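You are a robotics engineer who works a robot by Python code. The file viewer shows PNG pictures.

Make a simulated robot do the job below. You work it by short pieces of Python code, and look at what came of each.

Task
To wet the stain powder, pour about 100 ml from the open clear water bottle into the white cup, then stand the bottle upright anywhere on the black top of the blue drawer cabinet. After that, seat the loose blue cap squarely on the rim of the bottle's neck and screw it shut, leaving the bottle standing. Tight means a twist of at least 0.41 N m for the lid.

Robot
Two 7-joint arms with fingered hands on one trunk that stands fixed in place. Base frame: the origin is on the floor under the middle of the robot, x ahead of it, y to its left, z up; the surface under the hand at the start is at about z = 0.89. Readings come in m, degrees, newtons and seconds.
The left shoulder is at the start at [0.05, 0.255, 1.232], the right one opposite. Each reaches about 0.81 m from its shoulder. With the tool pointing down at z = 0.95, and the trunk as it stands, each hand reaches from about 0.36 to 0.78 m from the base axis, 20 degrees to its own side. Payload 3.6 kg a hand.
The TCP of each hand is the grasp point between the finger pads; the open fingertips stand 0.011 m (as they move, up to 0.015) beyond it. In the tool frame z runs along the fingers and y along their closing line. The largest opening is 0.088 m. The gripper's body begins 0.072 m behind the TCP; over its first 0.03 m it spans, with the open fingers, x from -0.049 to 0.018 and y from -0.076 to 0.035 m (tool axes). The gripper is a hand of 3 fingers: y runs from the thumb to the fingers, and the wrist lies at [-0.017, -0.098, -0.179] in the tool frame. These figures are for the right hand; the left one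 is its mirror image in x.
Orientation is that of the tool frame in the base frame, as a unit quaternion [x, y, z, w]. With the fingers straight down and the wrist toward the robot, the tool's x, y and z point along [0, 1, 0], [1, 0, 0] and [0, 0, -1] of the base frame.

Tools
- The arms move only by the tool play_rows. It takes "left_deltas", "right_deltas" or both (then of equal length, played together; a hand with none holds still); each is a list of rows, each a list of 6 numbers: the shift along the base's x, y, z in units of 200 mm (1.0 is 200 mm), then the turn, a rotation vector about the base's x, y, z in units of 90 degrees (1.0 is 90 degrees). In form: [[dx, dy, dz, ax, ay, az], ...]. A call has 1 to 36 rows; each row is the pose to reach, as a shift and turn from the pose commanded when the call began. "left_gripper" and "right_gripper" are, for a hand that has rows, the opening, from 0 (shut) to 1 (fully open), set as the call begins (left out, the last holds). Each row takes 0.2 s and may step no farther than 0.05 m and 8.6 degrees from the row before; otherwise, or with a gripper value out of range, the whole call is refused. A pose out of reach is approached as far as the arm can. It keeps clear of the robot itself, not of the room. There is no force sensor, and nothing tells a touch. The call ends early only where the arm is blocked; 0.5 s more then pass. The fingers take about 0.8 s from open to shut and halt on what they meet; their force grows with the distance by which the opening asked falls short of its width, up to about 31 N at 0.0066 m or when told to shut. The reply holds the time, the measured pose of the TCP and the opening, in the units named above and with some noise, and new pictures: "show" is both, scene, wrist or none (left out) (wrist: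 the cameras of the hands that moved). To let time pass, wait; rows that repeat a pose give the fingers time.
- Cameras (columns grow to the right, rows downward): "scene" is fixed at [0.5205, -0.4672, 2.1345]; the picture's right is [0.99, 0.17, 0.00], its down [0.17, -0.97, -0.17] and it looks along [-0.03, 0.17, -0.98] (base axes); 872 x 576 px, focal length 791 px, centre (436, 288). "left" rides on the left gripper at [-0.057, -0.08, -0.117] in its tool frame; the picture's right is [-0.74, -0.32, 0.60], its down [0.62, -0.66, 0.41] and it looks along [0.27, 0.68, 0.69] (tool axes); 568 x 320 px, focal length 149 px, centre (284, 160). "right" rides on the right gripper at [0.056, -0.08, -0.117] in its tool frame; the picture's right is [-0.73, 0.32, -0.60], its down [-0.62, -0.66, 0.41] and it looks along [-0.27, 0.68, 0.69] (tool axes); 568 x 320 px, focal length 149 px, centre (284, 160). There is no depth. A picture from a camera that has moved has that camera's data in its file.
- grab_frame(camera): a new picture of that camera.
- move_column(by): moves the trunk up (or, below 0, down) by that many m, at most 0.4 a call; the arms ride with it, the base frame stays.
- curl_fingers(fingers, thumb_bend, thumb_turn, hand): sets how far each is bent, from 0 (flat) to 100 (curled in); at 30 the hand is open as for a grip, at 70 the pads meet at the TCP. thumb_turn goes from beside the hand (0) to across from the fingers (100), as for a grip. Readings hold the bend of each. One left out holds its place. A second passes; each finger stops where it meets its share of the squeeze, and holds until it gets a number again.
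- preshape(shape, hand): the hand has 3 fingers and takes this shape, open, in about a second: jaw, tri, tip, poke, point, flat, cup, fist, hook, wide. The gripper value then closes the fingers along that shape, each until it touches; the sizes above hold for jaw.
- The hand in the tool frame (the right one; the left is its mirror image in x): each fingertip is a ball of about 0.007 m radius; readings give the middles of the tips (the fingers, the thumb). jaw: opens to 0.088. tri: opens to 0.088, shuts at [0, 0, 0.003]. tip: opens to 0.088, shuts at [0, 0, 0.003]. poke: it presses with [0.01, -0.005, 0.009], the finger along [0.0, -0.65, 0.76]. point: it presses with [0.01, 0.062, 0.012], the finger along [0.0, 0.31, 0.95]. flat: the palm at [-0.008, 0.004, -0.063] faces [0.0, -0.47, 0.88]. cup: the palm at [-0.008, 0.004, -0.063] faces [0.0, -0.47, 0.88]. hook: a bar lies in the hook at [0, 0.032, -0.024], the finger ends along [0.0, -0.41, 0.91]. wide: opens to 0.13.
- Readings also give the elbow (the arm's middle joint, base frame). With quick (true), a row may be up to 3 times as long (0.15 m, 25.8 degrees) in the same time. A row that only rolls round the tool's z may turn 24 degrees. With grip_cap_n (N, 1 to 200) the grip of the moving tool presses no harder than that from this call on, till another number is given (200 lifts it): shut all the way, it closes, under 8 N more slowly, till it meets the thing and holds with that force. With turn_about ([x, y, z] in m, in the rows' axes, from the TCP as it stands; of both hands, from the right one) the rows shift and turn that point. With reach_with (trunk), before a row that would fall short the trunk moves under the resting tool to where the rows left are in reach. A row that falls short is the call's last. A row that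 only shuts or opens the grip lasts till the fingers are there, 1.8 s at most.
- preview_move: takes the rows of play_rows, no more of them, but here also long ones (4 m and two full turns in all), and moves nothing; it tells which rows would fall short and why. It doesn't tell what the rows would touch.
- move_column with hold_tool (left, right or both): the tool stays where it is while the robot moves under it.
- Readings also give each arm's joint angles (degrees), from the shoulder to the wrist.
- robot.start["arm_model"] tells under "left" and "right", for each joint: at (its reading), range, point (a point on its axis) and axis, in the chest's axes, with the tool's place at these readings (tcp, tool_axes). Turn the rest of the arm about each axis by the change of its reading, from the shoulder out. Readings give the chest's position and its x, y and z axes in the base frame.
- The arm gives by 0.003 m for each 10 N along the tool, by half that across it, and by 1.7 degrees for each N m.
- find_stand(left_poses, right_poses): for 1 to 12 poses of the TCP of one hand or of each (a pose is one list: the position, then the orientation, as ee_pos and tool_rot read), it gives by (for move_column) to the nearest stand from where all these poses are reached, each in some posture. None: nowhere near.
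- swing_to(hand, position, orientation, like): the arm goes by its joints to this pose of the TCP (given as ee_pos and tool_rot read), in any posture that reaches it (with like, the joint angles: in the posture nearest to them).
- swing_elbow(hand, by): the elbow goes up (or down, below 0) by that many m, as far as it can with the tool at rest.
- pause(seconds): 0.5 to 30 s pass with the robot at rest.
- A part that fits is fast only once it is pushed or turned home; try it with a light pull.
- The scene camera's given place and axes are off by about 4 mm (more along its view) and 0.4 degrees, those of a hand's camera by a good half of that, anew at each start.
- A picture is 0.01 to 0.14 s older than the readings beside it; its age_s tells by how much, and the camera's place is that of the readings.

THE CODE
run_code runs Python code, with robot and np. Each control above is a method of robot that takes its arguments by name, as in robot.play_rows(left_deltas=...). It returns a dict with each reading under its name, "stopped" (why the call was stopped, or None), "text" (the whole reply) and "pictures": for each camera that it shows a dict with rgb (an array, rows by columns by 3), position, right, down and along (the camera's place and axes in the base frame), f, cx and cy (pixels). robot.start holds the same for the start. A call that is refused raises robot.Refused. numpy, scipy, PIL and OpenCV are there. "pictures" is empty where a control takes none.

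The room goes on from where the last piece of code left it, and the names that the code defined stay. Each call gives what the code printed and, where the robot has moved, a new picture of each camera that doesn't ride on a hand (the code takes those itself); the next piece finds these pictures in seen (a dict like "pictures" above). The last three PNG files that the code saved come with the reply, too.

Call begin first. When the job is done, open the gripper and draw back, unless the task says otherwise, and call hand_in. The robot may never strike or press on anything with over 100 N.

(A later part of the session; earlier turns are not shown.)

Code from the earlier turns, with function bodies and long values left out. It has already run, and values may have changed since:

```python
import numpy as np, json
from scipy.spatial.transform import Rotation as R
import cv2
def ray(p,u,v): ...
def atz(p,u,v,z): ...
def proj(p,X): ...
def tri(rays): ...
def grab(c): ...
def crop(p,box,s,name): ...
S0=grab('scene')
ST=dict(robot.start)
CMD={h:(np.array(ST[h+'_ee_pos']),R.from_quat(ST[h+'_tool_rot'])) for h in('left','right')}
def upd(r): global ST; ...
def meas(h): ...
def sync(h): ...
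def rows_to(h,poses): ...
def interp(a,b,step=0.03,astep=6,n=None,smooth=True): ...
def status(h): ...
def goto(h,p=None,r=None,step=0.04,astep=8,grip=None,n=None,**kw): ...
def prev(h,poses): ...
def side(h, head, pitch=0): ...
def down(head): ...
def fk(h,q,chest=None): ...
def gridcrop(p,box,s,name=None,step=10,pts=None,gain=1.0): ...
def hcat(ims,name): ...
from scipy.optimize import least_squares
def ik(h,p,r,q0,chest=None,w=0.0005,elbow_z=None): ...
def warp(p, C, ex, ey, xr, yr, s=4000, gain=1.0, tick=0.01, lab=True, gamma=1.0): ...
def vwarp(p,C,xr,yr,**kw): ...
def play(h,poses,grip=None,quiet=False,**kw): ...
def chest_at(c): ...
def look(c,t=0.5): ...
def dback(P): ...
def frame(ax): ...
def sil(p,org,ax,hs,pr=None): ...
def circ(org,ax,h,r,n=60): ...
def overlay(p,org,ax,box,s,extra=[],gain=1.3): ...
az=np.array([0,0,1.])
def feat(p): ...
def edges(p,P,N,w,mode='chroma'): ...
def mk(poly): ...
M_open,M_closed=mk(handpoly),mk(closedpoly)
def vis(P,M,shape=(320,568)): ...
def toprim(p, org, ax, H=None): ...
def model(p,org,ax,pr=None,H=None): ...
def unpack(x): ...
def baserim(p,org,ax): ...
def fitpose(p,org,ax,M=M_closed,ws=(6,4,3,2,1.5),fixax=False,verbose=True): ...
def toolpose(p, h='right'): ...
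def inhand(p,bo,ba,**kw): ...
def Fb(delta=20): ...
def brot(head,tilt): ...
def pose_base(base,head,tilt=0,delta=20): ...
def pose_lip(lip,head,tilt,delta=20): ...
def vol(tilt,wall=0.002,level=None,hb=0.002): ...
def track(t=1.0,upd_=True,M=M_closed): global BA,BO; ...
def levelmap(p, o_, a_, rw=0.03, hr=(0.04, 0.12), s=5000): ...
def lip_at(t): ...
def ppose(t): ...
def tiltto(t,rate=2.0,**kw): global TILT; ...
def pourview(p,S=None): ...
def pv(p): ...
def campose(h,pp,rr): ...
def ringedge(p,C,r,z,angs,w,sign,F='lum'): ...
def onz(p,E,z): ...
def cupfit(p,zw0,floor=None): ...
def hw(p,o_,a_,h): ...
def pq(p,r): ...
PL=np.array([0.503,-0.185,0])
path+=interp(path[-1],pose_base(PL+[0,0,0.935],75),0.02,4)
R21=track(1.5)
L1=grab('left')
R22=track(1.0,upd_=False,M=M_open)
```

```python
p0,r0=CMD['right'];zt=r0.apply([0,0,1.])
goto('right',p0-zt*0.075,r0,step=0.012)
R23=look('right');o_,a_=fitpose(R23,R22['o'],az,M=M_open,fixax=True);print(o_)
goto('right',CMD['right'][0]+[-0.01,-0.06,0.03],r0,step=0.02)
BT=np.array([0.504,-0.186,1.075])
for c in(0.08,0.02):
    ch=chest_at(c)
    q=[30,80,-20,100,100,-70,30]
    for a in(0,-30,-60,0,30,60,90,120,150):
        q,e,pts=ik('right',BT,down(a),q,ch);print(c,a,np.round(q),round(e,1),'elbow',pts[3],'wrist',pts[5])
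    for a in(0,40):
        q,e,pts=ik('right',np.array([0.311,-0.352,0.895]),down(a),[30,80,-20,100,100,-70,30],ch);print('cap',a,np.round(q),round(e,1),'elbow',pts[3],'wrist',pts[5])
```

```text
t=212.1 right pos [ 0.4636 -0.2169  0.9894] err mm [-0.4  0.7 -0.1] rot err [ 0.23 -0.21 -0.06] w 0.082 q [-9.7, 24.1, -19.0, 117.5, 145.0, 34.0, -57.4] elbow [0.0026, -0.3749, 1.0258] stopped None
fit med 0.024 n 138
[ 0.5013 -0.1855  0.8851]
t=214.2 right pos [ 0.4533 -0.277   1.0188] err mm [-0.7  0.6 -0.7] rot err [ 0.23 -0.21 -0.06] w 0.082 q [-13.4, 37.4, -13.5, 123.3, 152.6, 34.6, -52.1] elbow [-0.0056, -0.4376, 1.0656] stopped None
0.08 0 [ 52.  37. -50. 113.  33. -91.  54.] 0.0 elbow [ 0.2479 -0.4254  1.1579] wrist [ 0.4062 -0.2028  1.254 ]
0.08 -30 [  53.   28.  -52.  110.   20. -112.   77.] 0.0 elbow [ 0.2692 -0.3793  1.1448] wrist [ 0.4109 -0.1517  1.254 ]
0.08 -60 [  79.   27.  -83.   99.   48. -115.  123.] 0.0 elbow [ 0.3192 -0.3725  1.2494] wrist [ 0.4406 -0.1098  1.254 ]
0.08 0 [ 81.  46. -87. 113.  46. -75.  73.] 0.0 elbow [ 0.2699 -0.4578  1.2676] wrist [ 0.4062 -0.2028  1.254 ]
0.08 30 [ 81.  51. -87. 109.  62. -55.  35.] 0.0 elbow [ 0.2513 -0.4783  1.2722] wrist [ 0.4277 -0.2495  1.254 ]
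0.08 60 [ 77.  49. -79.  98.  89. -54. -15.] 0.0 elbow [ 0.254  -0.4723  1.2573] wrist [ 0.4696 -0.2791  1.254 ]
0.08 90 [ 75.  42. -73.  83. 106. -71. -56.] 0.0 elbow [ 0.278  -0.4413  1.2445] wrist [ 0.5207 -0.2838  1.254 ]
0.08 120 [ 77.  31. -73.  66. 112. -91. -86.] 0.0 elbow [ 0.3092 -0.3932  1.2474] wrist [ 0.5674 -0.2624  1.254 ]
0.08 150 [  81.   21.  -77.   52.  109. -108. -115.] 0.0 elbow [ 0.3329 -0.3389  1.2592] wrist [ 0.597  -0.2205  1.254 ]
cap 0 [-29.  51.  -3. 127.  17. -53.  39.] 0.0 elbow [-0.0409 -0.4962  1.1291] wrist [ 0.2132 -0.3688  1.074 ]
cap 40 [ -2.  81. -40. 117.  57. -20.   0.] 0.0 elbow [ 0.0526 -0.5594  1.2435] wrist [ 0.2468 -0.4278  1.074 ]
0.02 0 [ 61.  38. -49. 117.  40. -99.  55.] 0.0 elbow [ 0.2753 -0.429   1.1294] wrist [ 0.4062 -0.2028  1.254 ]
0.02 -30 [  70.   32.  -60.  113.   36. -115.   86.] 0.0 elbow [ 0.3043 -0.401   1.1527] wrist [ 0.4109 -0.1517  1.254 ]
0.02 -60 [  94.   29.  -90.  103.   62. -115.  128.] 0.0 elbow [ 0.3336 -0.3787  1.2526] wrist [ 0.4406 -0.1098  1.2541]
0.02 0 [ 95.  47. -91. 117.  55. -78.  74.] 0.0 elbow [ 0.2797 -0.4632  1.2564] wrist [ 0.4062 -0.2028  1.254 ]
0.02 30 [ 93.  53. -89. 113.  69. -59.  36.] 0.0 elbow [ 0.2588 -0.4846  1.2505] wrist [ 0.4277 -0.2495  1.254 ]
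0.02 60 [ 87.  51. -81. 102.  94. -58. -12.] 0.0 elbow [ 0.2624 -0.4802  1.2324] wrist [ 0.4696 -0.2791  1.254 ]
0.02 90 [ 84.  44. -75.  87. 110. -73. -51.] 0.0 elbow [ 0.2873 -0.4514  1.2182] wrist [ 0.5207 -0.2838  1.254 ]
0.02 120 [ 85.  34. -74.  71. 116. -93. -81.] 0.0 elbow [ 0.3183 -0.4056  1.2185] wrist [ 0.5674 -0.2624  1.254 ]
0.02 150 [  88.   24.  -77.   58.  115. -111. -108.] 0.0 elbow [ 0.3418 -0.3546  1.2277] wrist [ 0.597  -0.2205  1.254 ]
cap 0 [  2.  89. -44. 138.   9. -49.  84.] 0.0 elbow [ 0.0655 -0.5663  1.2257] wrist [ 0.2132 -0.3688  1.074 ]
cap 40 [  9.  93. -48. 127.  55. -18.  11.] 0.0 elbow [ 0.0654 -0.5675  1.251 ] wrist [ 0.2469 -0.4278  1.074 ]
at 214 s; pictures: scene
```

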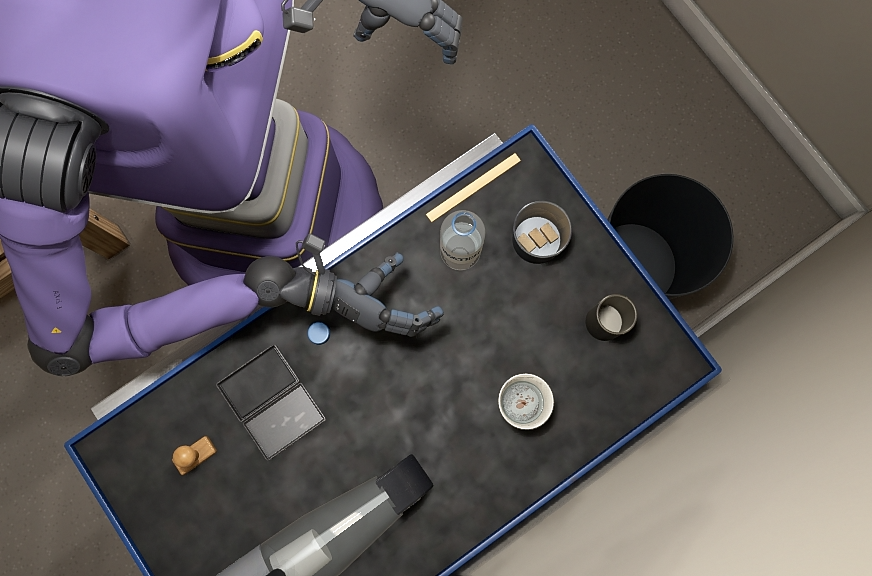

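```python
goto('right',[0.47,-0.34,1.12],R.from_rotvec(np.radians(10)*np.array([-0.6,0.8,0]))*CMD['right'][1],step=0.03)
qn=np.array(ST['right_joint angles'])
tp=np.array([0.38,-0.37,1.10]);tr=down(20)
qt,e,pts=ik('right',tp,tr,[20,75,-35,125,55,-55,30]);print(qt,e,pts[3])
for t in np.linspace(0,1,7):
    p,r,pts=fk('right',qn+(qt-qn)*t);print(p,pts[3])
```

```text
STOPPED/SHORT None ['right hand out of reach, approached as far as the arm can: row 5 (row 5: joint 3, 5 at its end (1 is at the shoulder); short by 0.007 m and 1.0 degrees)', "right joints allow a turn about the tool's z of: [0.0, -330.0]"]
t=218.9 right pos [ 0.4674 -0.3315  1.1058] err mm [ -2.6   8.5 -14.2] rot err [ 1.27 -1.22  0.19] w 0.082 q [109.1, 78.6, -141.6, 132.2, 163.2, 54.0, -7.4] elbow [0.1179, -0.56, 1.3219] stopped None
[ 24.9172  94.765  -33.8802 129.2749  71.4828 -43.9984  24.8856] 0.0006054431427147213 [ 0.0519 -0.5673  1.337 ]
[ 0.4634 -0.3307  1.1088] [ 0.116  -0.5573  1.32  ]
[ 0.4592 -0.2725  1.1479] [ 0.1054 -0.5597  1.3062]
[ 0.4356 -0.2376  1.1688] [ 0.0913 -0.5624  1.2993]
[ 0.4071 -0.2277  1.1633] [ 0.0765 -0.5648  1.2997]
[ 0.3854 -0.2465  1.1375] [ 0.0636 -0.5667  1.3071]
[ 0.3763 -0.2962  1.1091] [ 0.0547 -0.5676  1.3202]
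[ 0.38 -0.37  1.1 ] [ 0.0519 -0.5673  1.337 ]
at 219 s; pictures: scene
```

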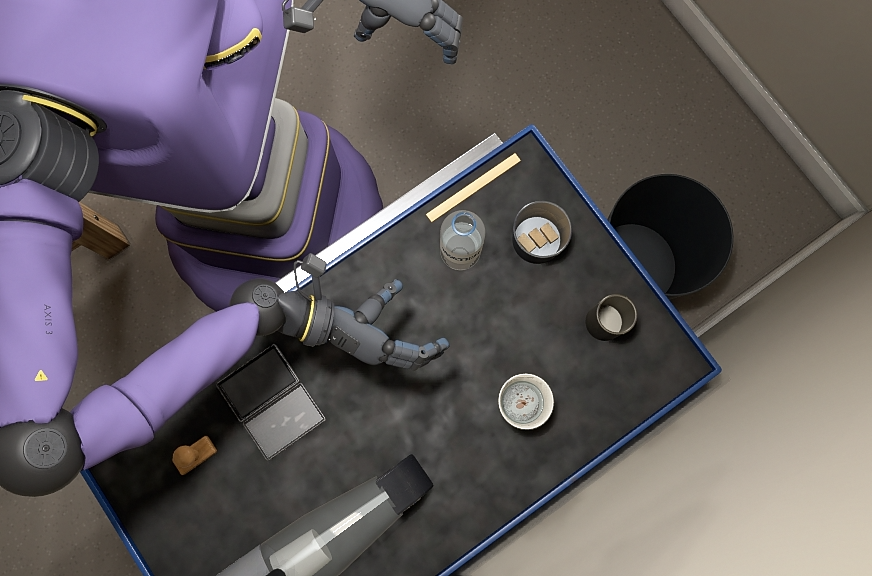

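```python
def swing(h,p,r,like):
    try:
        upd(robot.swing_to(hand=h,position=[float(v) for v in p],orientation=[float(v) for v in r.as_quat()],like=[float(v) for v in like]))
        CMD[h]=(np.array(p,float),r); status(h)
    except robot.Refused as e: print('refused',e)
tp=np.array([0.42,-0.42,1.18]);tr=down(20)
qt,e,pts=ik('right',tp,tr,[45,85,-50,125,70,-55,30]);print(qt,e,pts[3])
for t in np.linspace(0,1,7):
    p,r,pts=fk('right',qn+(qt-qn)*t);print(p)
swing('right',tp,tr,qt)
```

```text
[ 52.445   89.6076 -42.5157 115.2224  89.1996 -60.4069   6.5031] 0.0006310081643789861 [ 0.0639 -0.5669  1.3213]
[ 0.4634 -0.3307  1.1088]
[ 0.4747 -0.2775  1.1584]
[ 0.4644 -0.2474  1.1896]
[ 0.448  -0.245   1.1963]
[ 0.436  -0.2743  1.1858]
[ 0.4294 -0.3352  1.1746]
[ 0.42 -0.42  1.18]
t=223.3 right pos [ 0.4208 -0.4211  1.1797] err mm [ 0.8 -1.1 -0.3] rot err [ 0.28 -0.2   0.11] w 0.082 q [112.1, 90.3, -101.0, 116.0, 89.8, -61.0, 6.6] elbow [0.0596, -0.5664, 1.3201] stopped None
at 223 s; pictures: scene
```

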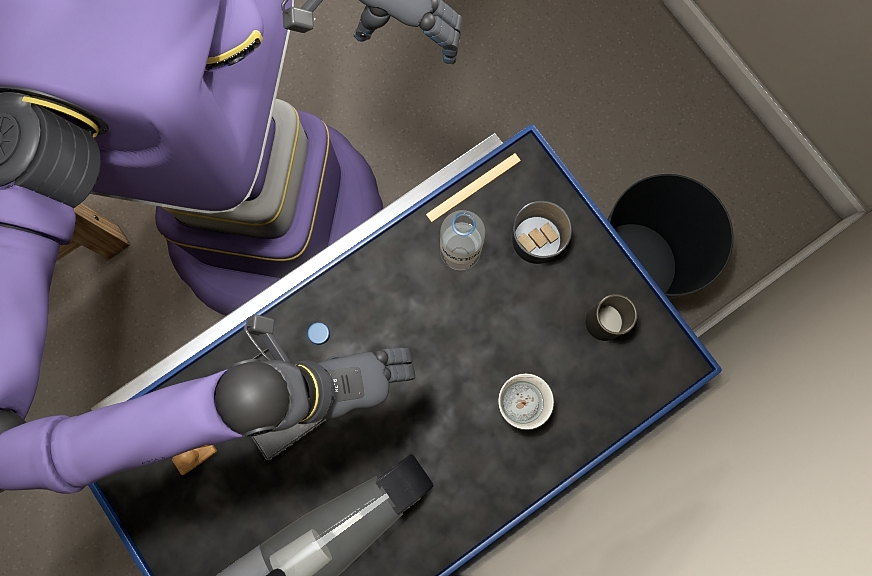

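```python
CAP=np.array([0.309,-0.352,0.90])
goto('right',[0.36,-0.37,1.02],down(20))
goto('right',[0.335,-0.37,0.95],down(20),step=0.025)
R24=look('right')
goto('right',[0.305,-0.41,0.935],down(30),step=0.025)
R25=look('right')
ims=[]
for p in(R24,R25):
    u,v=proj(p,CAP).astype(int);print(u,v,p['position']);ims.append(gridcrop(p,(u-35,max(0,v-35),u+35,min(320,v+35)),7))
hcat(ims,'a.png')
```

```text
t=225.9 right pos [ 0.3596 -0.3706  1.0209] err mm [-0.4 -0.6  0.9] rot err [ 0.28 -0.2   0.11] w 0.082 q [92.2, 93.0, -115.0, 129.4, 54.5, -36.8, 30.9] elbow [0.0449, -0.5666, 1.3008] stopped None
t=227.2 right pos [ 0.3346 -0.3689  0.9501] err mm [-0.4  1.1  0.1] rot err [ 0.19 -0.13  0.11] w 0.082 q [83.0, 89.5, -122.0, 126.2, 29.5, -27.3, 50.2] elbow [0.0573, -0.5659, 1.293] stopped None
t=228.9 right pos [ 0.3056 -0.4109  0.9363] err mm [ 0.6 -0.9  1.3] rot err [ 0.21  0.14 -0.26] w 0.082 q [76.6, 95.5, -118.3, 119.8, 60.2, -15.1, 7.6] elbow [0.0266, -0.5696, 1.3008] stopped None
231 201 [ 0.2391 -0.3456  1.0675]
242 153 [ 0.2092 -0.4017  1.0518]
at 229 s; pictures: scene, a.png
```

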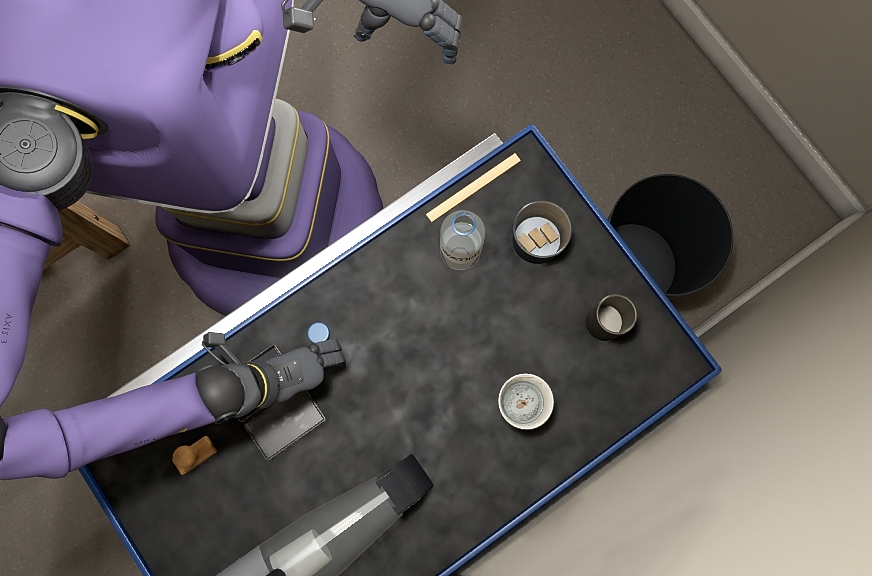

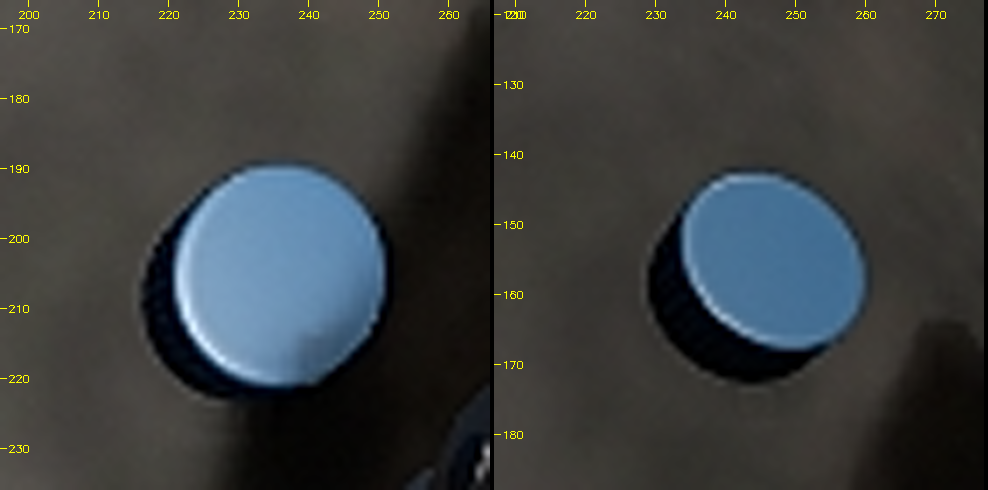

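```python
def bluecont(p,X,rad=25,th=25):
    a=p['rgb'].astype(float);b=a[...,2]-a[...,0];u,v=proj(p,X).astype(int)
    x0,y0=max(0,u-rad),max(0,v-rad);sub=cv2.resize(a[y0:v+rad,x0:u+rad,2],None,fx=6,fy=6,interpolation=cv2.INTER_CUBIC)
    m=(sub>th).astype(np.uint8);cs,_=cv2.findContours(m,cv2.RETR_EXTERNAL,cv2.CHAIN_APPROX_NONE);c=max(cs,key=cv2.contourArea)[:,0]
    return (c[::8]+0.5)/6+[x0,y0]
Es=[bluecont(R24,CAP,th=105),bluecont(R25,CAP,th=100)]
def f(x): return np.concatenate([np.linalg.norm(onz(p,E,x[2])[:,:2]-x[:2],axis=1)-x[3] for p,E in zip((R24,R25),Es)])
s=least_squares(f,[*CAP,0.016]);print(s.x,np.std(s.fun));capx=s.x
E=bluecont(S0,CAP,rad=16,th=140);X=onz(S0,E,0.902);s=least_squares(lambda x:np.linalg.norm(X[:,:2]-x[:2],axis=1)-x[2],[0.31,-0.35,0.016]);print('scene',s.x)
ims=[]
for p in(R24,R25):
    u,v=proj(p,CAP).astype(int);c=[capx[0],capx[1],0]
    pts=[(proj(p,circ(c,az,capx[2],0.0163,40)),(255,0,0)),(proj(p,circ(c,az,capx[2]-0.014,0.0163,40)),(255,255,0))]
    ims.append(gridcrop(p,(u-30,max(0,v-30),u+30,min(320,v+30)),8,pts=pts,gain=2))
hcat(ims,'a.png')
```

```text
[ 0.3071 -0.3578  0.9103  0.016 ] 0.00036885091105878147
scene [ 0.3141 -0.3511  0.014 ]
at 229 s; pictures: a.png
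```

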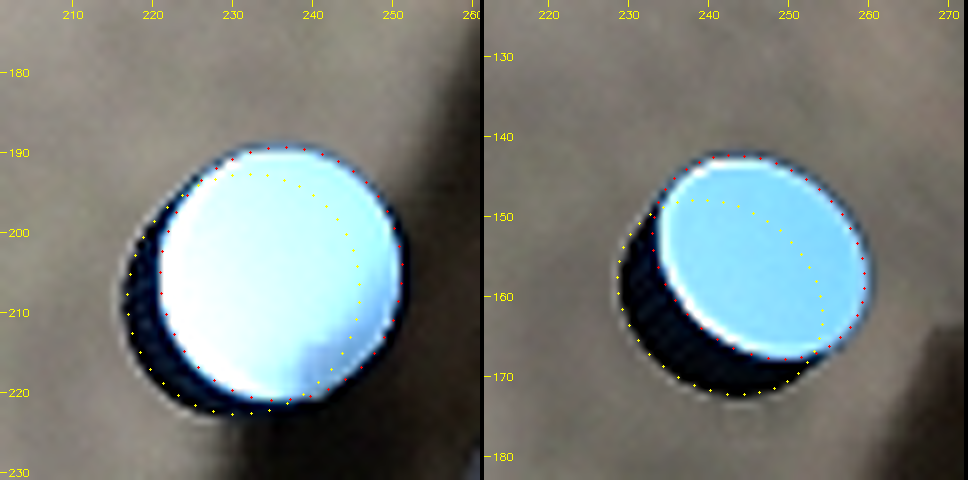

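```python
def capfit(p,z,X=CAP,th=100):
    E=bluecont(p,X,th=th);Xs=onz(p,E,z)
    s=least_squares(lambda x:np.linalg.norm(Xs[:,:2]-x[:2],axis=1)-x[2],[X[0],X[1],0.016],loss='cauchy',f_scale=4e-4);return s.x
for z in(0.903,0.906): print(z,capfit(R24,z,th=105),capfit(R25,z))
goto('right',[0.311,-0.356,0.945],down(10),grip=0.62,step=0.02)
R26=look('right',1.0);print(ST['right_fingertips'])
for z in(0.903,0.906,0.909): print(z,capfit(R26,z,th=90))
p,r=meas('right');tips=p+r.apply(ST['right_fingertips'])
gridcrop(R26,(190,130,330,270),6,'a.png',pts=[(proj(R26,tips),(255,0,0)),(proj(R26,circ([p[0],p[1],0],az,0.903,0.017)),(255,255,0))],gain=1.5)
```

```text
0.903 [ 0.3098 -0.3582  0.0168] [ 0.3126 -0.3559  0.0168]
0.906 [ 0.3086 -0.358   0.0165] [ 0.3105 -0.3568  0.0165]
t=230.9 right pos [ 0.3134 -0.3563  0.9459] err mm [ 2.4 -0.3  0.9] rot err [ 0.09 -0.07 -0.02] w 0.0545 q [83.5, 89.0, -127.9, 132.9, 10.8, -38.1, 74.7] elbow [0.0605, -0.5632, 1.2948] stopped None
[[0.0095, 0.0348, 0.0038], [-0.0096, 0.0353, 0.0039], [-0.0001, -0.0348, 0.0034]]
0.903 [ 0.3109 -0.3579  0.0152]
0.906 [ 0.3092 -0.3571  0.0149]
0.909 [ 0.3076 -0.3563  0.0146]
at 232 s; pictures: scene, a.png
```

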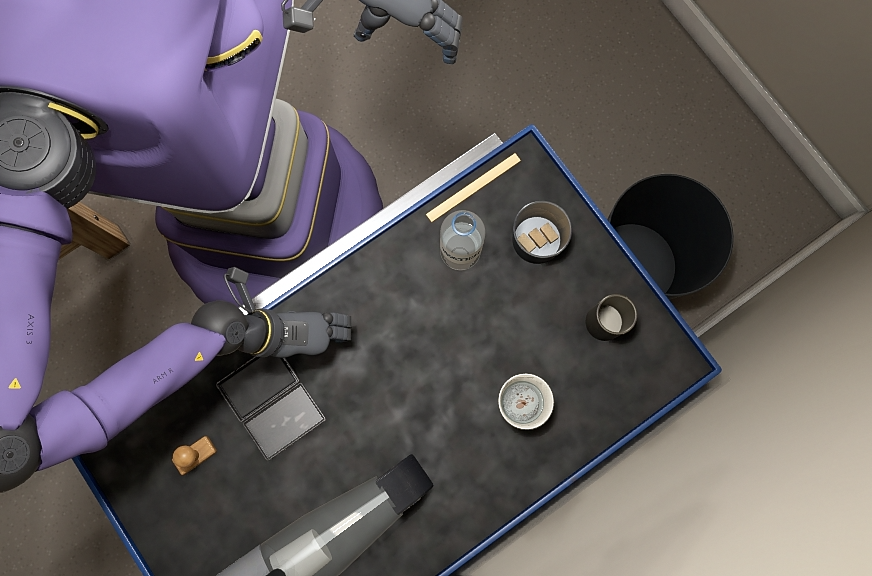

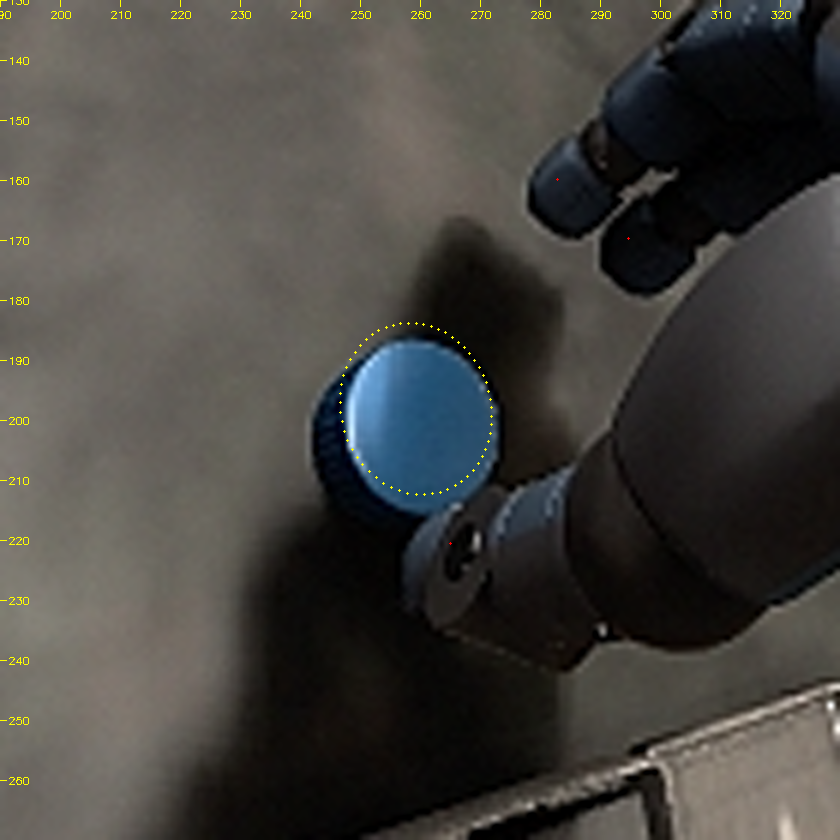

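```python
goto('right',[0.3095,-0.3545,0.915],down(10),step=0.012)
goto('right',[0.3095,-0.3545,0.9035],down(10),n=5)
R27=look('right',0.6);status('right')
p,r=meas('right');tips=p+r.apply(ST['right_fingertips'])
L2=grab('left')
u,v=proj(L2,p).astype(int);print(u,v)
hcat([gridcrop(R27,(225,140,335,250),7,pts=[(proj(R27,tips),(255,0,0)),(proj(R27,circ([p[0],p[1],0],az,0.905,0.017)),(255,255,0))],gain=2)],'a.png')
```

```text
t=233.1 right pos [ 0.3087 -0.3537  0.9146] err mm [-0.8  0.8 -0.4] rot err [ 0.07  0.09 -0.02] w 0.0549 q [77.4, 85.0, -127.2, 129.4, 1.8, -37.4, 83.7] elbow [0.0808, -0.5636, 1.283] stopped None
t=234.4 right pos [ 0.3087 -0.3539  0.9041] err mm [-0.8  0.6  0.6] rot err [ 0.09 -0.07 -0.02] w 0.0549 q [75.3, 83.0, -127.2, 127.5, -1.8, -37.1, 87.5] elbow [0.0876, -0.5601, 1.2764] stopped None
t=235.0 right pos [ 0.3088 -0.3539  0.9041] err mm [-0.7  0.6  0.6] rot err [ 0.07  0.09 -0.02] w 0.0549 q [75.3, 83.0, -127.2, 127.5, -1.8, -37.2, 87.4] elbow [0.0876, -0.5601, 1.2764] stopped None
553 199
at 235 s; pictures: scene, a.png
```

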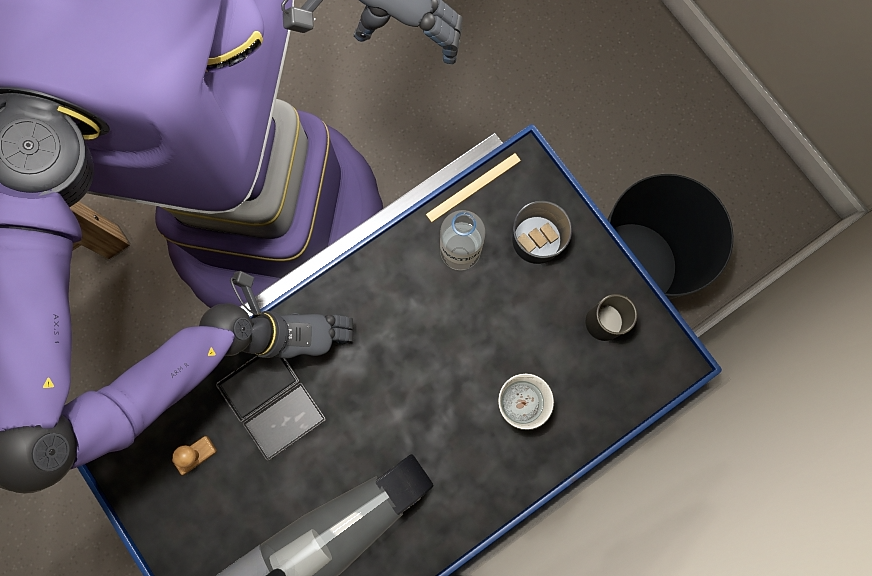

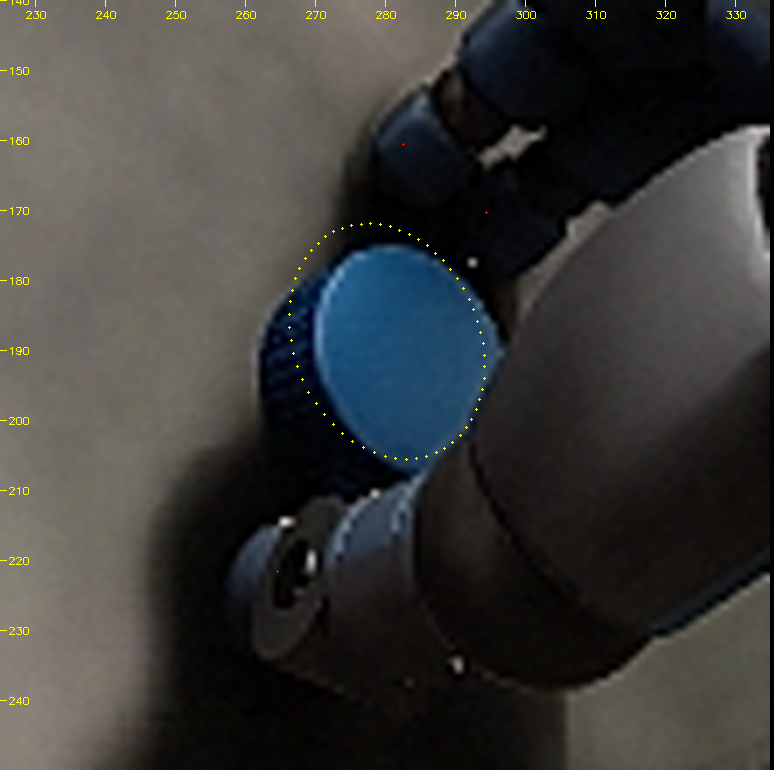

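```python
goto('right',[0.3098,-0.355,0.9012],down(10),n=4)
upd(robot.pause(seconds=0.5));status('right');print(ST['right_fingertips'])
play('right',[CMD['right']]*6,grip=0.0,grip_cap_n=6);print(ST['right_fingertips'])
play('right',[CMD['right']]*4,grip=0.0,grip_cap_n=15);print(ST['right_fingertips'])
R28=look('right',0.6);pc28,rc28=meas('right')
goto('right',CMD['right'][0]+[0,0,0.03],n=8)
R29=look('right',0.6);print(ST['right_fingertips'])
hcat([gridcrop(p,(245,150,325,235),7,gain=2) for p in(R28,R29)],'a.png')
```

```text
t=236.3 right pos [ 0.3086 -0.3551  0.9015] err mm [-1.2 -0.1  0.3] rot err [ 0.07  0.09 -0.02] w 0.0549 q [75.1, 82.8, -127.1, 127.2, -2.0, -37.0, 87.7] elbow [0.0893, -0.5602, 1.2765] stopped None
t=236.8 right pos [ 0.3086 -0.3551  0.9014] err mm [-1.2 -0.1  0.2] rot err [ 0.07  0.09 -0.02] w 0.0549 q [75.1, 82.8, -127.1, 127.2, -2.0, -37.0, 87.7] elbow [0.0893, -0.5602, 1.2765] stopped None
[[0.0095, 0.0348, 0.0038], [-0.0096, 0.0353, 0.0039], [-0.0001, -0.0348, 0.0034]]
t=238.7 right pos [ 0.3086 -0.3551  0.9014] err mm [-1.2 -0.1  0.2] rot err [ 0.07  0.09 -0.02] w 0.0258 q [75.1, 82.8, -127.1, 127.2, -2.0, -37.0, 87.7] elbow [0.0893, -0.5602, 1.2765] stopped None
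[[0.0098, 0.0182, 0.0024], [-0.0091, 0.0184, 0.0029], [0.001, -0.024, 0.002]]
t=239.6 right pos [ 0.3087 -0.3551  0.9015] err mm [-1.1 -0.1  0.3] rot err [ 0.07  0.09 -0.02] w 0.0233 q [75.1, 82.8, -127.1, 127.2, -2.0, -37.0, 87.7] elbow [0.0893, -0.5602, 1.2765] stopped None
[[0.01, 0.0188, 0.0036], [-0.0098, 0.0172, 0.0041], [0.0013, -0.0235, 0.0037]]
t=242.1 right pos [ 0.31   -0.3562  0.931 ] err mm [ 0.2 -1.2 -0.2] rot err [ 0.07  0.09 -0.02] w 0.0232 q [78.6, 87.7, -125.3, 131.7, 6.9, -37.8, 78.3] elbow [0.0692, -0.5642, 1.2864] stopped None
[[0.01, 0.0188, 0.0036], [-0.0098, 0.0172, 0.0041], [0.0013, -0.0235, 0.0037]]
at 243 s; pictures: scene, a.png
```

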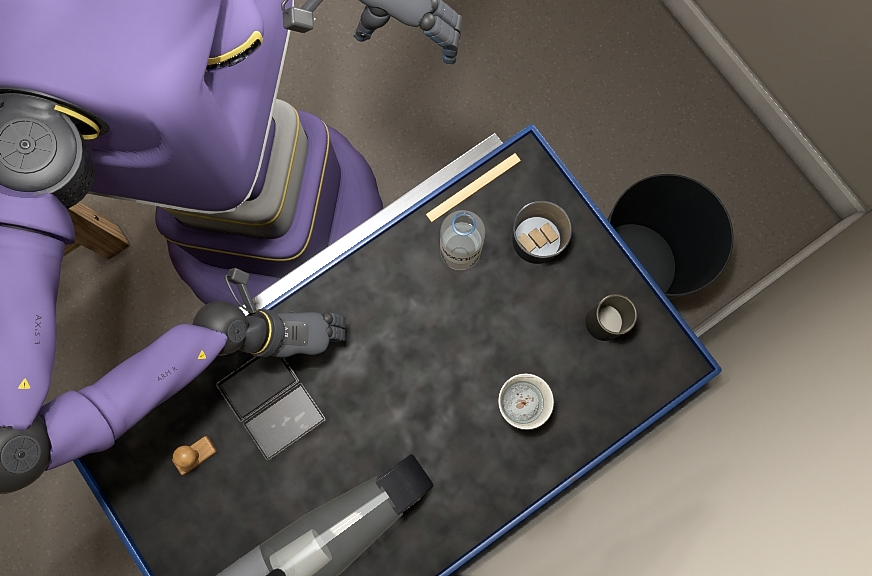

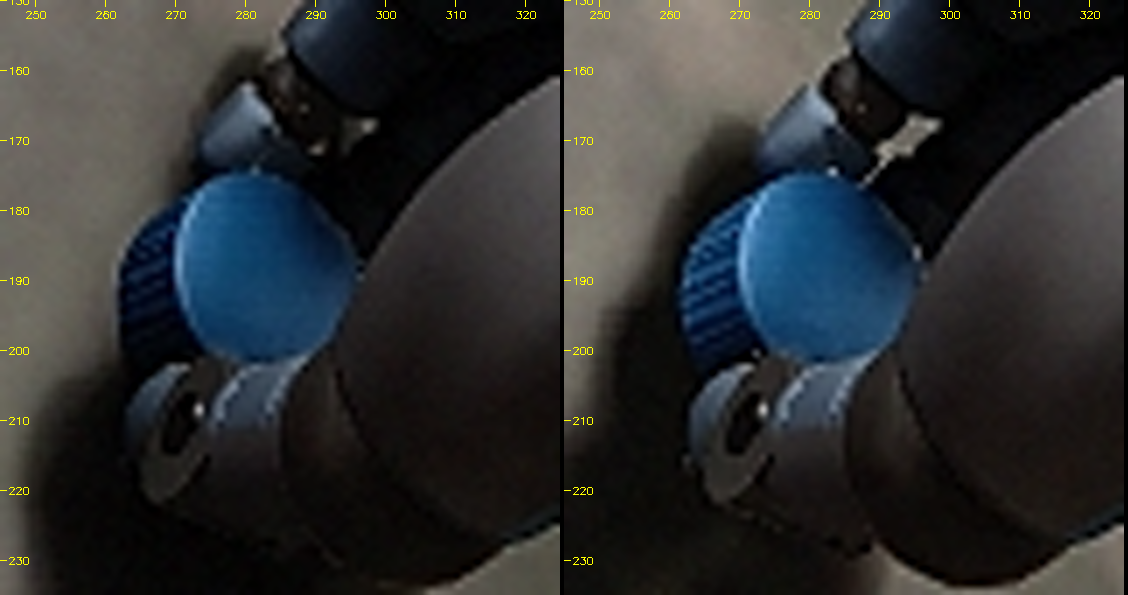

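```python
goto('right',[0.35,-0.36,1.03],down(20),step=0.03)
goto('right',[0.44,-0.36,1.15],down(50),step=0.03)
upd(robot.move_column(by=-0.06,hold_tool='right'));status('right');print(ST['chest position'],ST['left_ee_pos'],ST['left_joint angles'])
sync('left')
BP=np.array([0.503,-0.186,0.0])
def lgr(hdg,pit=5,z=0.962,back=0.0,up=0.0):
    f_=np.array([np.cos(np.radians(hdg)),np.sin(np.radians(hdg)),0])
    return BP+f_*(0.011-back)+[0,0,z+up],side('left',hdg,pit)
for hdg in(-80,-95):
    way=[(np.array([0.50,-0.02,1.16]),side('left',hdg,30)),lgr(hdg,back=0.10,up=0.04),lgr(hdg)]
    prev('left',way)
    q=ST['left_joint angles'];a=CMD['left']
    for w in way:
        for p,r in interp(a,w,0.04,8): q,e,pts=ik('left',p,r,q)
        a=w;print(np.round(q),round(e,1),pts[3],pts[5])
```

```text
t=244.5 right pos [ 0.3505 -0.3604  1.0311] err mm [ 0.5 -0.4  1.1] rot err [ 0.29  0.22 -0.3 ] w 0.0233 q [88.0, 94.4, -108.7, 133.4, 54.1, -40.0, 33.1] elbow [0.0373, -0.5681, 1.3033] stopped None
t=246.5 right pos [ 0.4397 -0.3596  1.1512] err mm [-0.3  0.4  1.2] rot err [ 0.14 -0.29 -0.13] w 0.0233 q [97.3, 79.8, -92.2, 108.6, 106.5, -57.8, -25.2] elbow [0.1197, -0.5602, 1.3212] stopped None
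t=248.0 right pos [ 0.4396 -0.3602  1.1498] err mm [-0.4 -0.2 -0.2] rot err [ 0.1  -0.4  -0.24] w 0.0233 q [103.6, 80.1, -87.1, 108.9, 109.0, -66.4, -22.0] elbow [0.1228, -0.5555, 1.271] stopped None
[0.0274, -0.0021, 1.2566] [0.4105, -0.0499, 1.248] [103.2, 1.0, -66.4, 101.2, 64.6, -115.6, 88.5]
every row is in reach
left fingertips at the last pose, as now bent (base frame): [[0.555, -0.19, 0.973], [0.555, -0.189, 0.953], [0.454, -0.206, 0.963]]
[ 61.  27. -57. 119.  30. -63. 111.] 0.0 [0.2964 0.3752 1.1149] [0.3752 0.1239 1.235 ]
[ 25.   9. -51.  95. -10. -18. 120.] 0.0 [0.1758 0.2833 0.9732] [0.3599 0.0617 1.0009]
[ 25. -12. -45.  67. -22.  -6. 116.] 0.0 [0.1734 0.1673 0.9842] [ 0.3773 -0.0368  0.9609]
every row is in reach
left fingertips at the last pose, as now bent (base frame): [[0.551, -0.204, 0.973], [0.552, -0.202, 0.953], [0.45, -0.192, 0.963]]
[ 60.  28. -52. 111.  52. -53.  86.] 0.0 [0.2915 0.381  1.1112] [0.4167 0.1513 1.235 ]
[ 46.  17. -69.  82.  54.  -1.  79.] 0.0 [0.2587 0.3215 1.0378] [0.4289 0.0902 1.0009]
[ 46.  -1. -72.  61.  51.   6.  77.] 0.0 [0.2594 0.221  1.0309] [ 0.4202 -0.0094  0.9609]
at 248 s; pictures: scene
```

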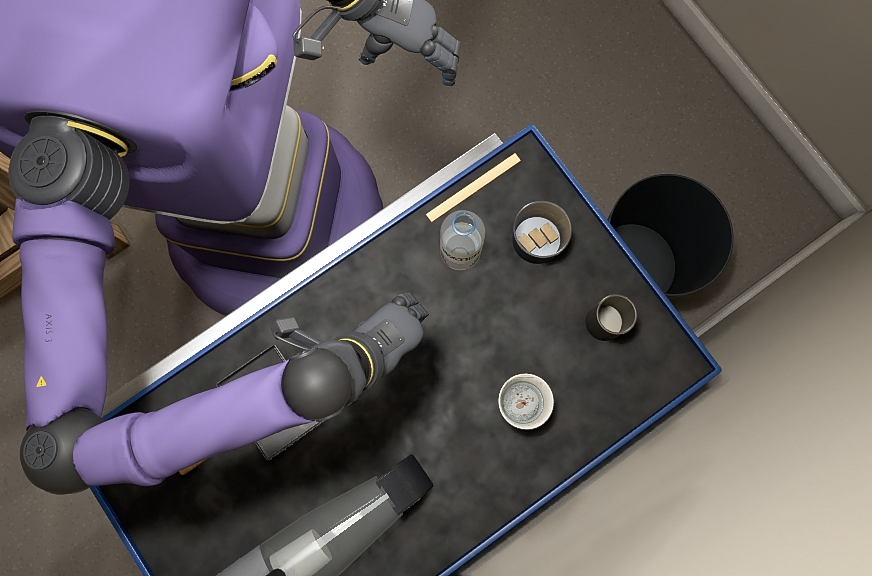

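```python
LH=-77
goto('left',[0.49,-0.02,1.16],side('left',LH,30))
goto('left',*lgr(LH,2,0.975,back=0.10,up=0.02),step=0.03)
L3=look('left');S7=grab('scene')
fl=np.array([np.cos(np.radians(LH)),np.sin(np.radians(LH)),0]);p,r=meas('left')
hcat([warp(S7,p,fl,[-fl[1],fl[0],0],(-0.10,0.16),(-0.10,0.12),s=2500,gain=1.5,tick=0.02),vwarp(L3,BP,(-0.05,0.05),(0.88,1.10),s=2500)],'a.png')
```

```text
t=251.5 left pos [ 0.4892 -0.0184  1.1602] err mm [-0.8  1.6  0.2] rot err [ 0.01 -0.08  0.18] w 0.088 q [71.4, 31.2, -69.1, 123.2, 26.0, -64.4, 126.0] elbow [0.3117, 0.3917, 1.157] stopped None
t=254.7 left pos [ 0.4812 -0.0991  0.996 ] err mm [-1.8  0.2  1. ] rot err [ 0.01  0.06 -0.08] w 0.088 q [25.5, 10.9, -55.7, 95.4, -34.8, -19.4, 146.6] elbow [0.1767, 0.2879, 0.9726] stopped None
at 255 s; pictures: scene, a.png
```

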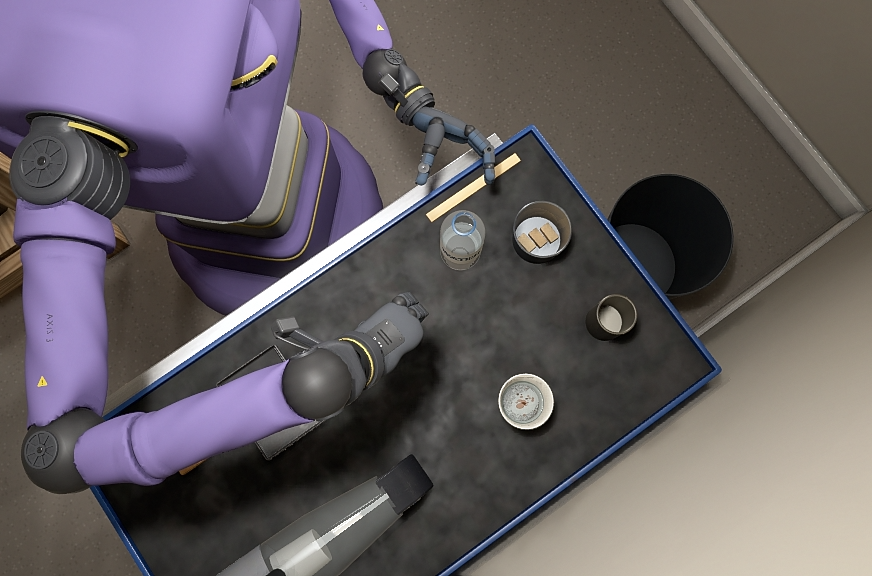

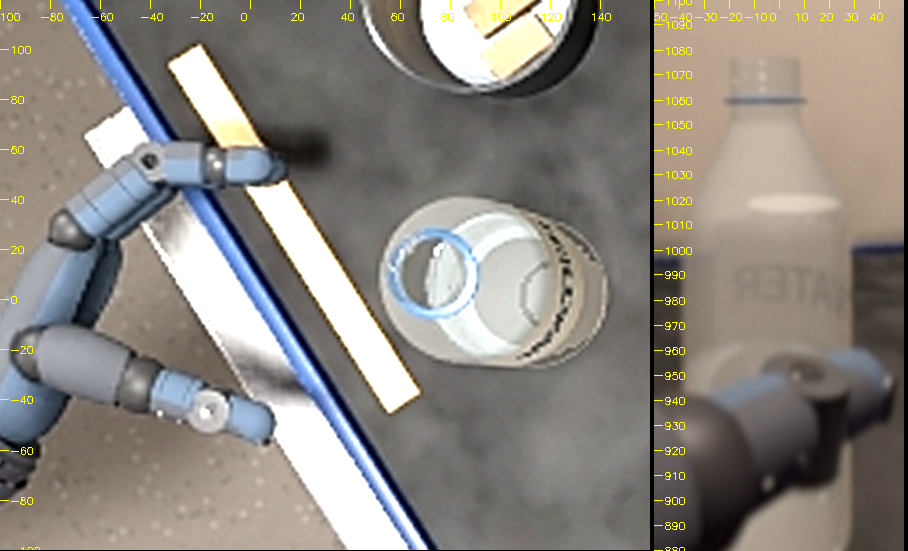

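```python
BP=np.array([0.5062,-0.186,0.0])
goto('left',*lgr(LH,2,0.975,back=0.06,up=0.005),step=0.012)
goto('left',*lgr(LH,2,0.975,back=0.003),step=0.010)
L4=look('left');S7=grab('scene');p,r=meas('left')
hcat([warp(S7,p,fl,[-fl[1],fl[0],0],(-0.12,0.08),(-0.09,0.11),s=2800,gain=1.5,tick=0.02),vwarp(L4,BP,(-0.05,0.05),(0.9,1.10),s=2800)],'a.png')
```

```text
t=256.6 left pos [ 0.4945 -0.1365  0.9818] err mm [-0.7  1.8  1.8] rot err [ 0.12  0.08 -0.19] w 0.088 q [24.6, 1.9, -52.6, 85.2, -39.8, -14.7, 145.6] elbow [0.1711, 0.2423, 0.9668] stopped None
t=258.9 left pos [ 0.5071 -0.1924  0.9764] err mm [-0.9  1.4  1.4] rot err [ 0.12  0.08 -0.19] w 0.088 q [28.0, -8.4, -52.5, 71.0, -57.5, -12.8, 160.2] elbow [0.1889, 0.1859, 0.9846] stopped None
at 259 s; pictures: scene, a.png
```

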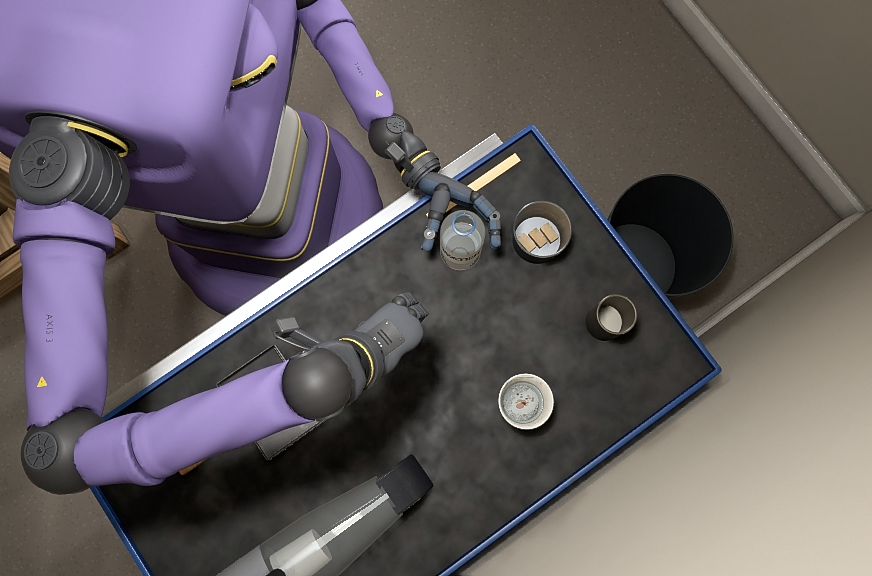

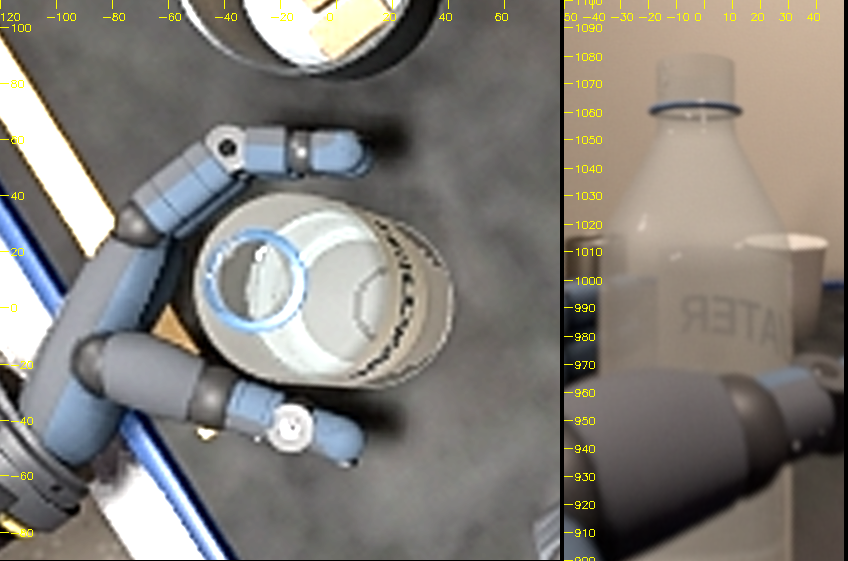

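```python
goto('left',CMD['left'][0]+fl*0.004+[0.001,0,0],n=4)
L4=look('left')
play('left',[CMD['left']]*6,grip=0.0,grip_cap_n=6);print(ST['left_fingertips'])
L5=look('left')
play('left',[CMD['left']]*4,grip=0.0,grip_cap_n=22);print(ST['left_fingertips'])
L6=look('left',2.0);print(ST['left_fingertips'])
hcat([vwarp(p,BP,(-0.05,0.05),(0.9,1.10),s=3000) for p in(L4,L5,L6)],'a.png')
```

```text
t=260.5 left pos [ 0.5095 -0.1959  0.9765] err mm [-0.4  1.8  1.5] rot err [ 0.14 -0.04 -0.08] w 0.088 q [31.3, -7.3, -57.1, 69.6, -61.7, -15.7, 169.6] elbow [0.1988, 0.1936, 0.9899] stopped None
t=263.6 left pos [ 0.5094 -0.1962  0.9764] err mm [-0.5  1.5  1.4] rot err [ 0.19  0.03 -0.13] w 0.0556 q [31.2, -7.3, -57.1, 69.6, -61.7, -15.7, 169.5] elbow [0.1988, 0.1936, 0.9899] stopped None
[[-0.0095, 0.0355, 0.0041], [0.0099, 0.0345, 0.0041], [-0.0001, -0.0355, 0.0029]]
t=265.0 left pos [ 0.5094 -0.1962  0.9764] err mm [-0.5  1.5  1.4] rot err [ 0.19  0.03 -0.13] w 0.0522 q [31.2, -7.3, -57.1, 69.6, -61.7, -15.7, 169.5] elbow [0.1988, 0.1936, 0.9899] stopped None
[[-0.0096, 0.033, 0.003], [0.0106, 0.0334, 0.0029], [-0.0003, -0.0345, 0.0019]]
[[-0.0096, 0.033, 0.003], [0.0106, 0.0334, 0.0029], [-0.0003, -0.0345, 0.0019]]
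at 267 s; pictures: scene, a.png
```

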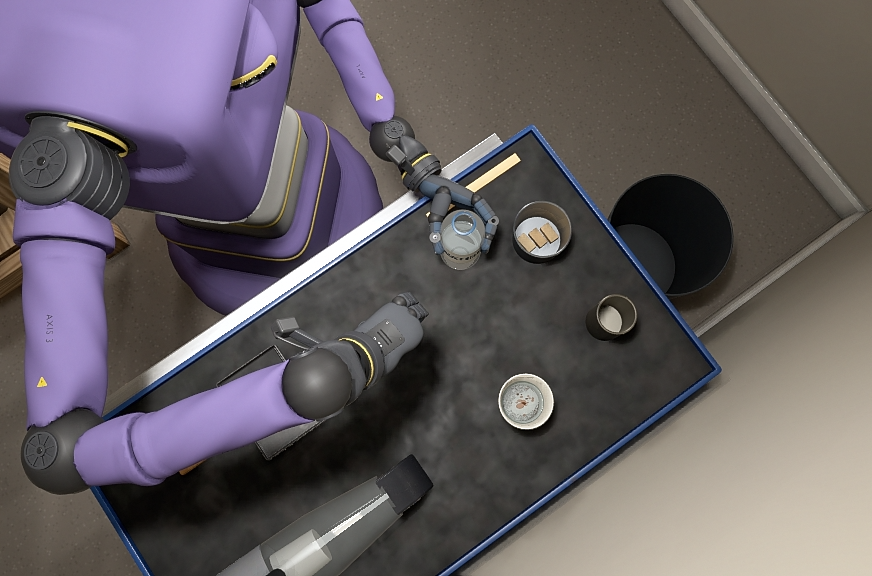

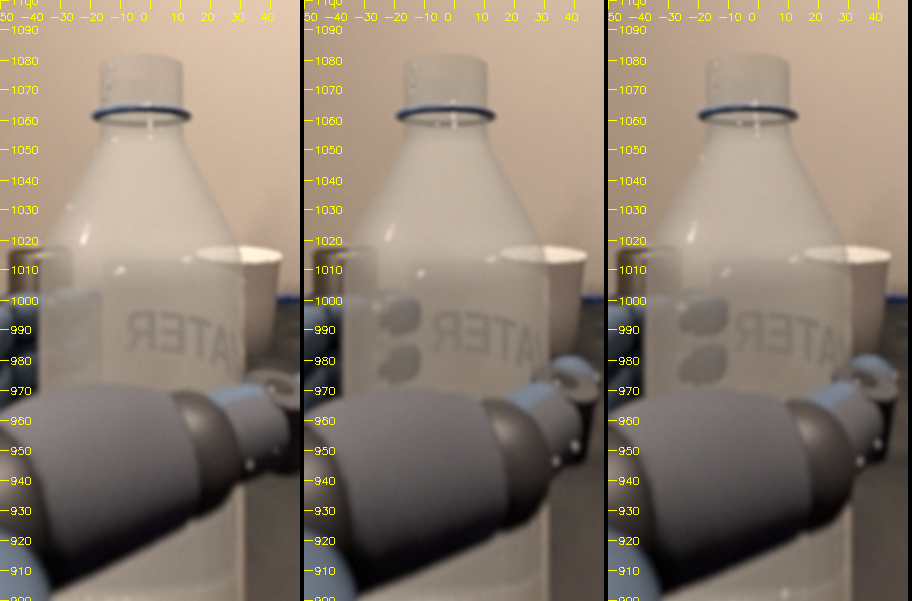

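```python
CC=np.array([0.0015,-0.0013,0.0])
def cpose(xy,z,head,cc=None):
    r=down(head);return np.array([xy[0],xy[1],z])-r.apply(CC if cc is None else cc),r
NK=np.array([0.506,-0.186])
def turnpath(xy,z0,z1,h0,h1,rate=6,cc=None):
    n=max(2,int(np.ceil(1.3*abs(h1-h0)/rate)));u=np.arange(1,n+1)/n;u=0.4*u+0.6*u*u*(3-2*u)
    return [cpose(xy,z0+(z1-z0)*k,h0+(h1-h0)*k,cc) for k in u]
goto('right',*cpose(NK,1.14,60),step=0.025)
goto('right',*cpose(NK,1.108,60),step=0.01)
prev('right',turnpath(NK,1.108,1.108,60,135,8))
prev('right',turnpath(NK,1.108,1.108,60,-20,8))
La=look('left',0.6);Ra=grab('right')
def nview(p,s=6000,z=(1.05,1.125),g=1.3): return vwarp(p,[NK[0],NK[1],0],(-0.04,0.04),z,s=s,gain=g)
hcat([nview(La),gridcrop(Ra,(235,155,315,235),6,gain=1.5)],'a.png')
```

```text
t=270.8 right pos [ 0.5072 -0.1847  1.1421] err mm [-0.7  0.9  2.1] rot err [0.25 0.05 0.09] w 0.0232 q [103.0, 50.5, -90.5, 100.2, 104.1, -59.1, -11.8] elbow [0.264, -0.478, 1.2899] stopped None
t=272.1 right pos [ 0.5075 -0.1839  1.1071] err mm [-0.4  1.7 -0.9] rot err [0.14 0.08 0.09] w 0.0232 q [99.4, 50.9, -91.4, 101.1, 101.2, -55.8, -11.9] elbow [0.261, -0.4771, 1.2753] stopped None
every row is in reach
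right fingertips at the last pose, as now bent (base frame): [[0.486, -0.178, 1.104], [0.5, -0.164, 1.104], [0.521, -0.199, 1.106]]
every row is in reach
right fingertips at the last pose, as now bent (base frame): [[0.525, -0.183, 1.104], [0.518, -0.202, 1.104], [0.484, -0.179, 1.106]]
at 273 s; pictures: scene, a.png
```

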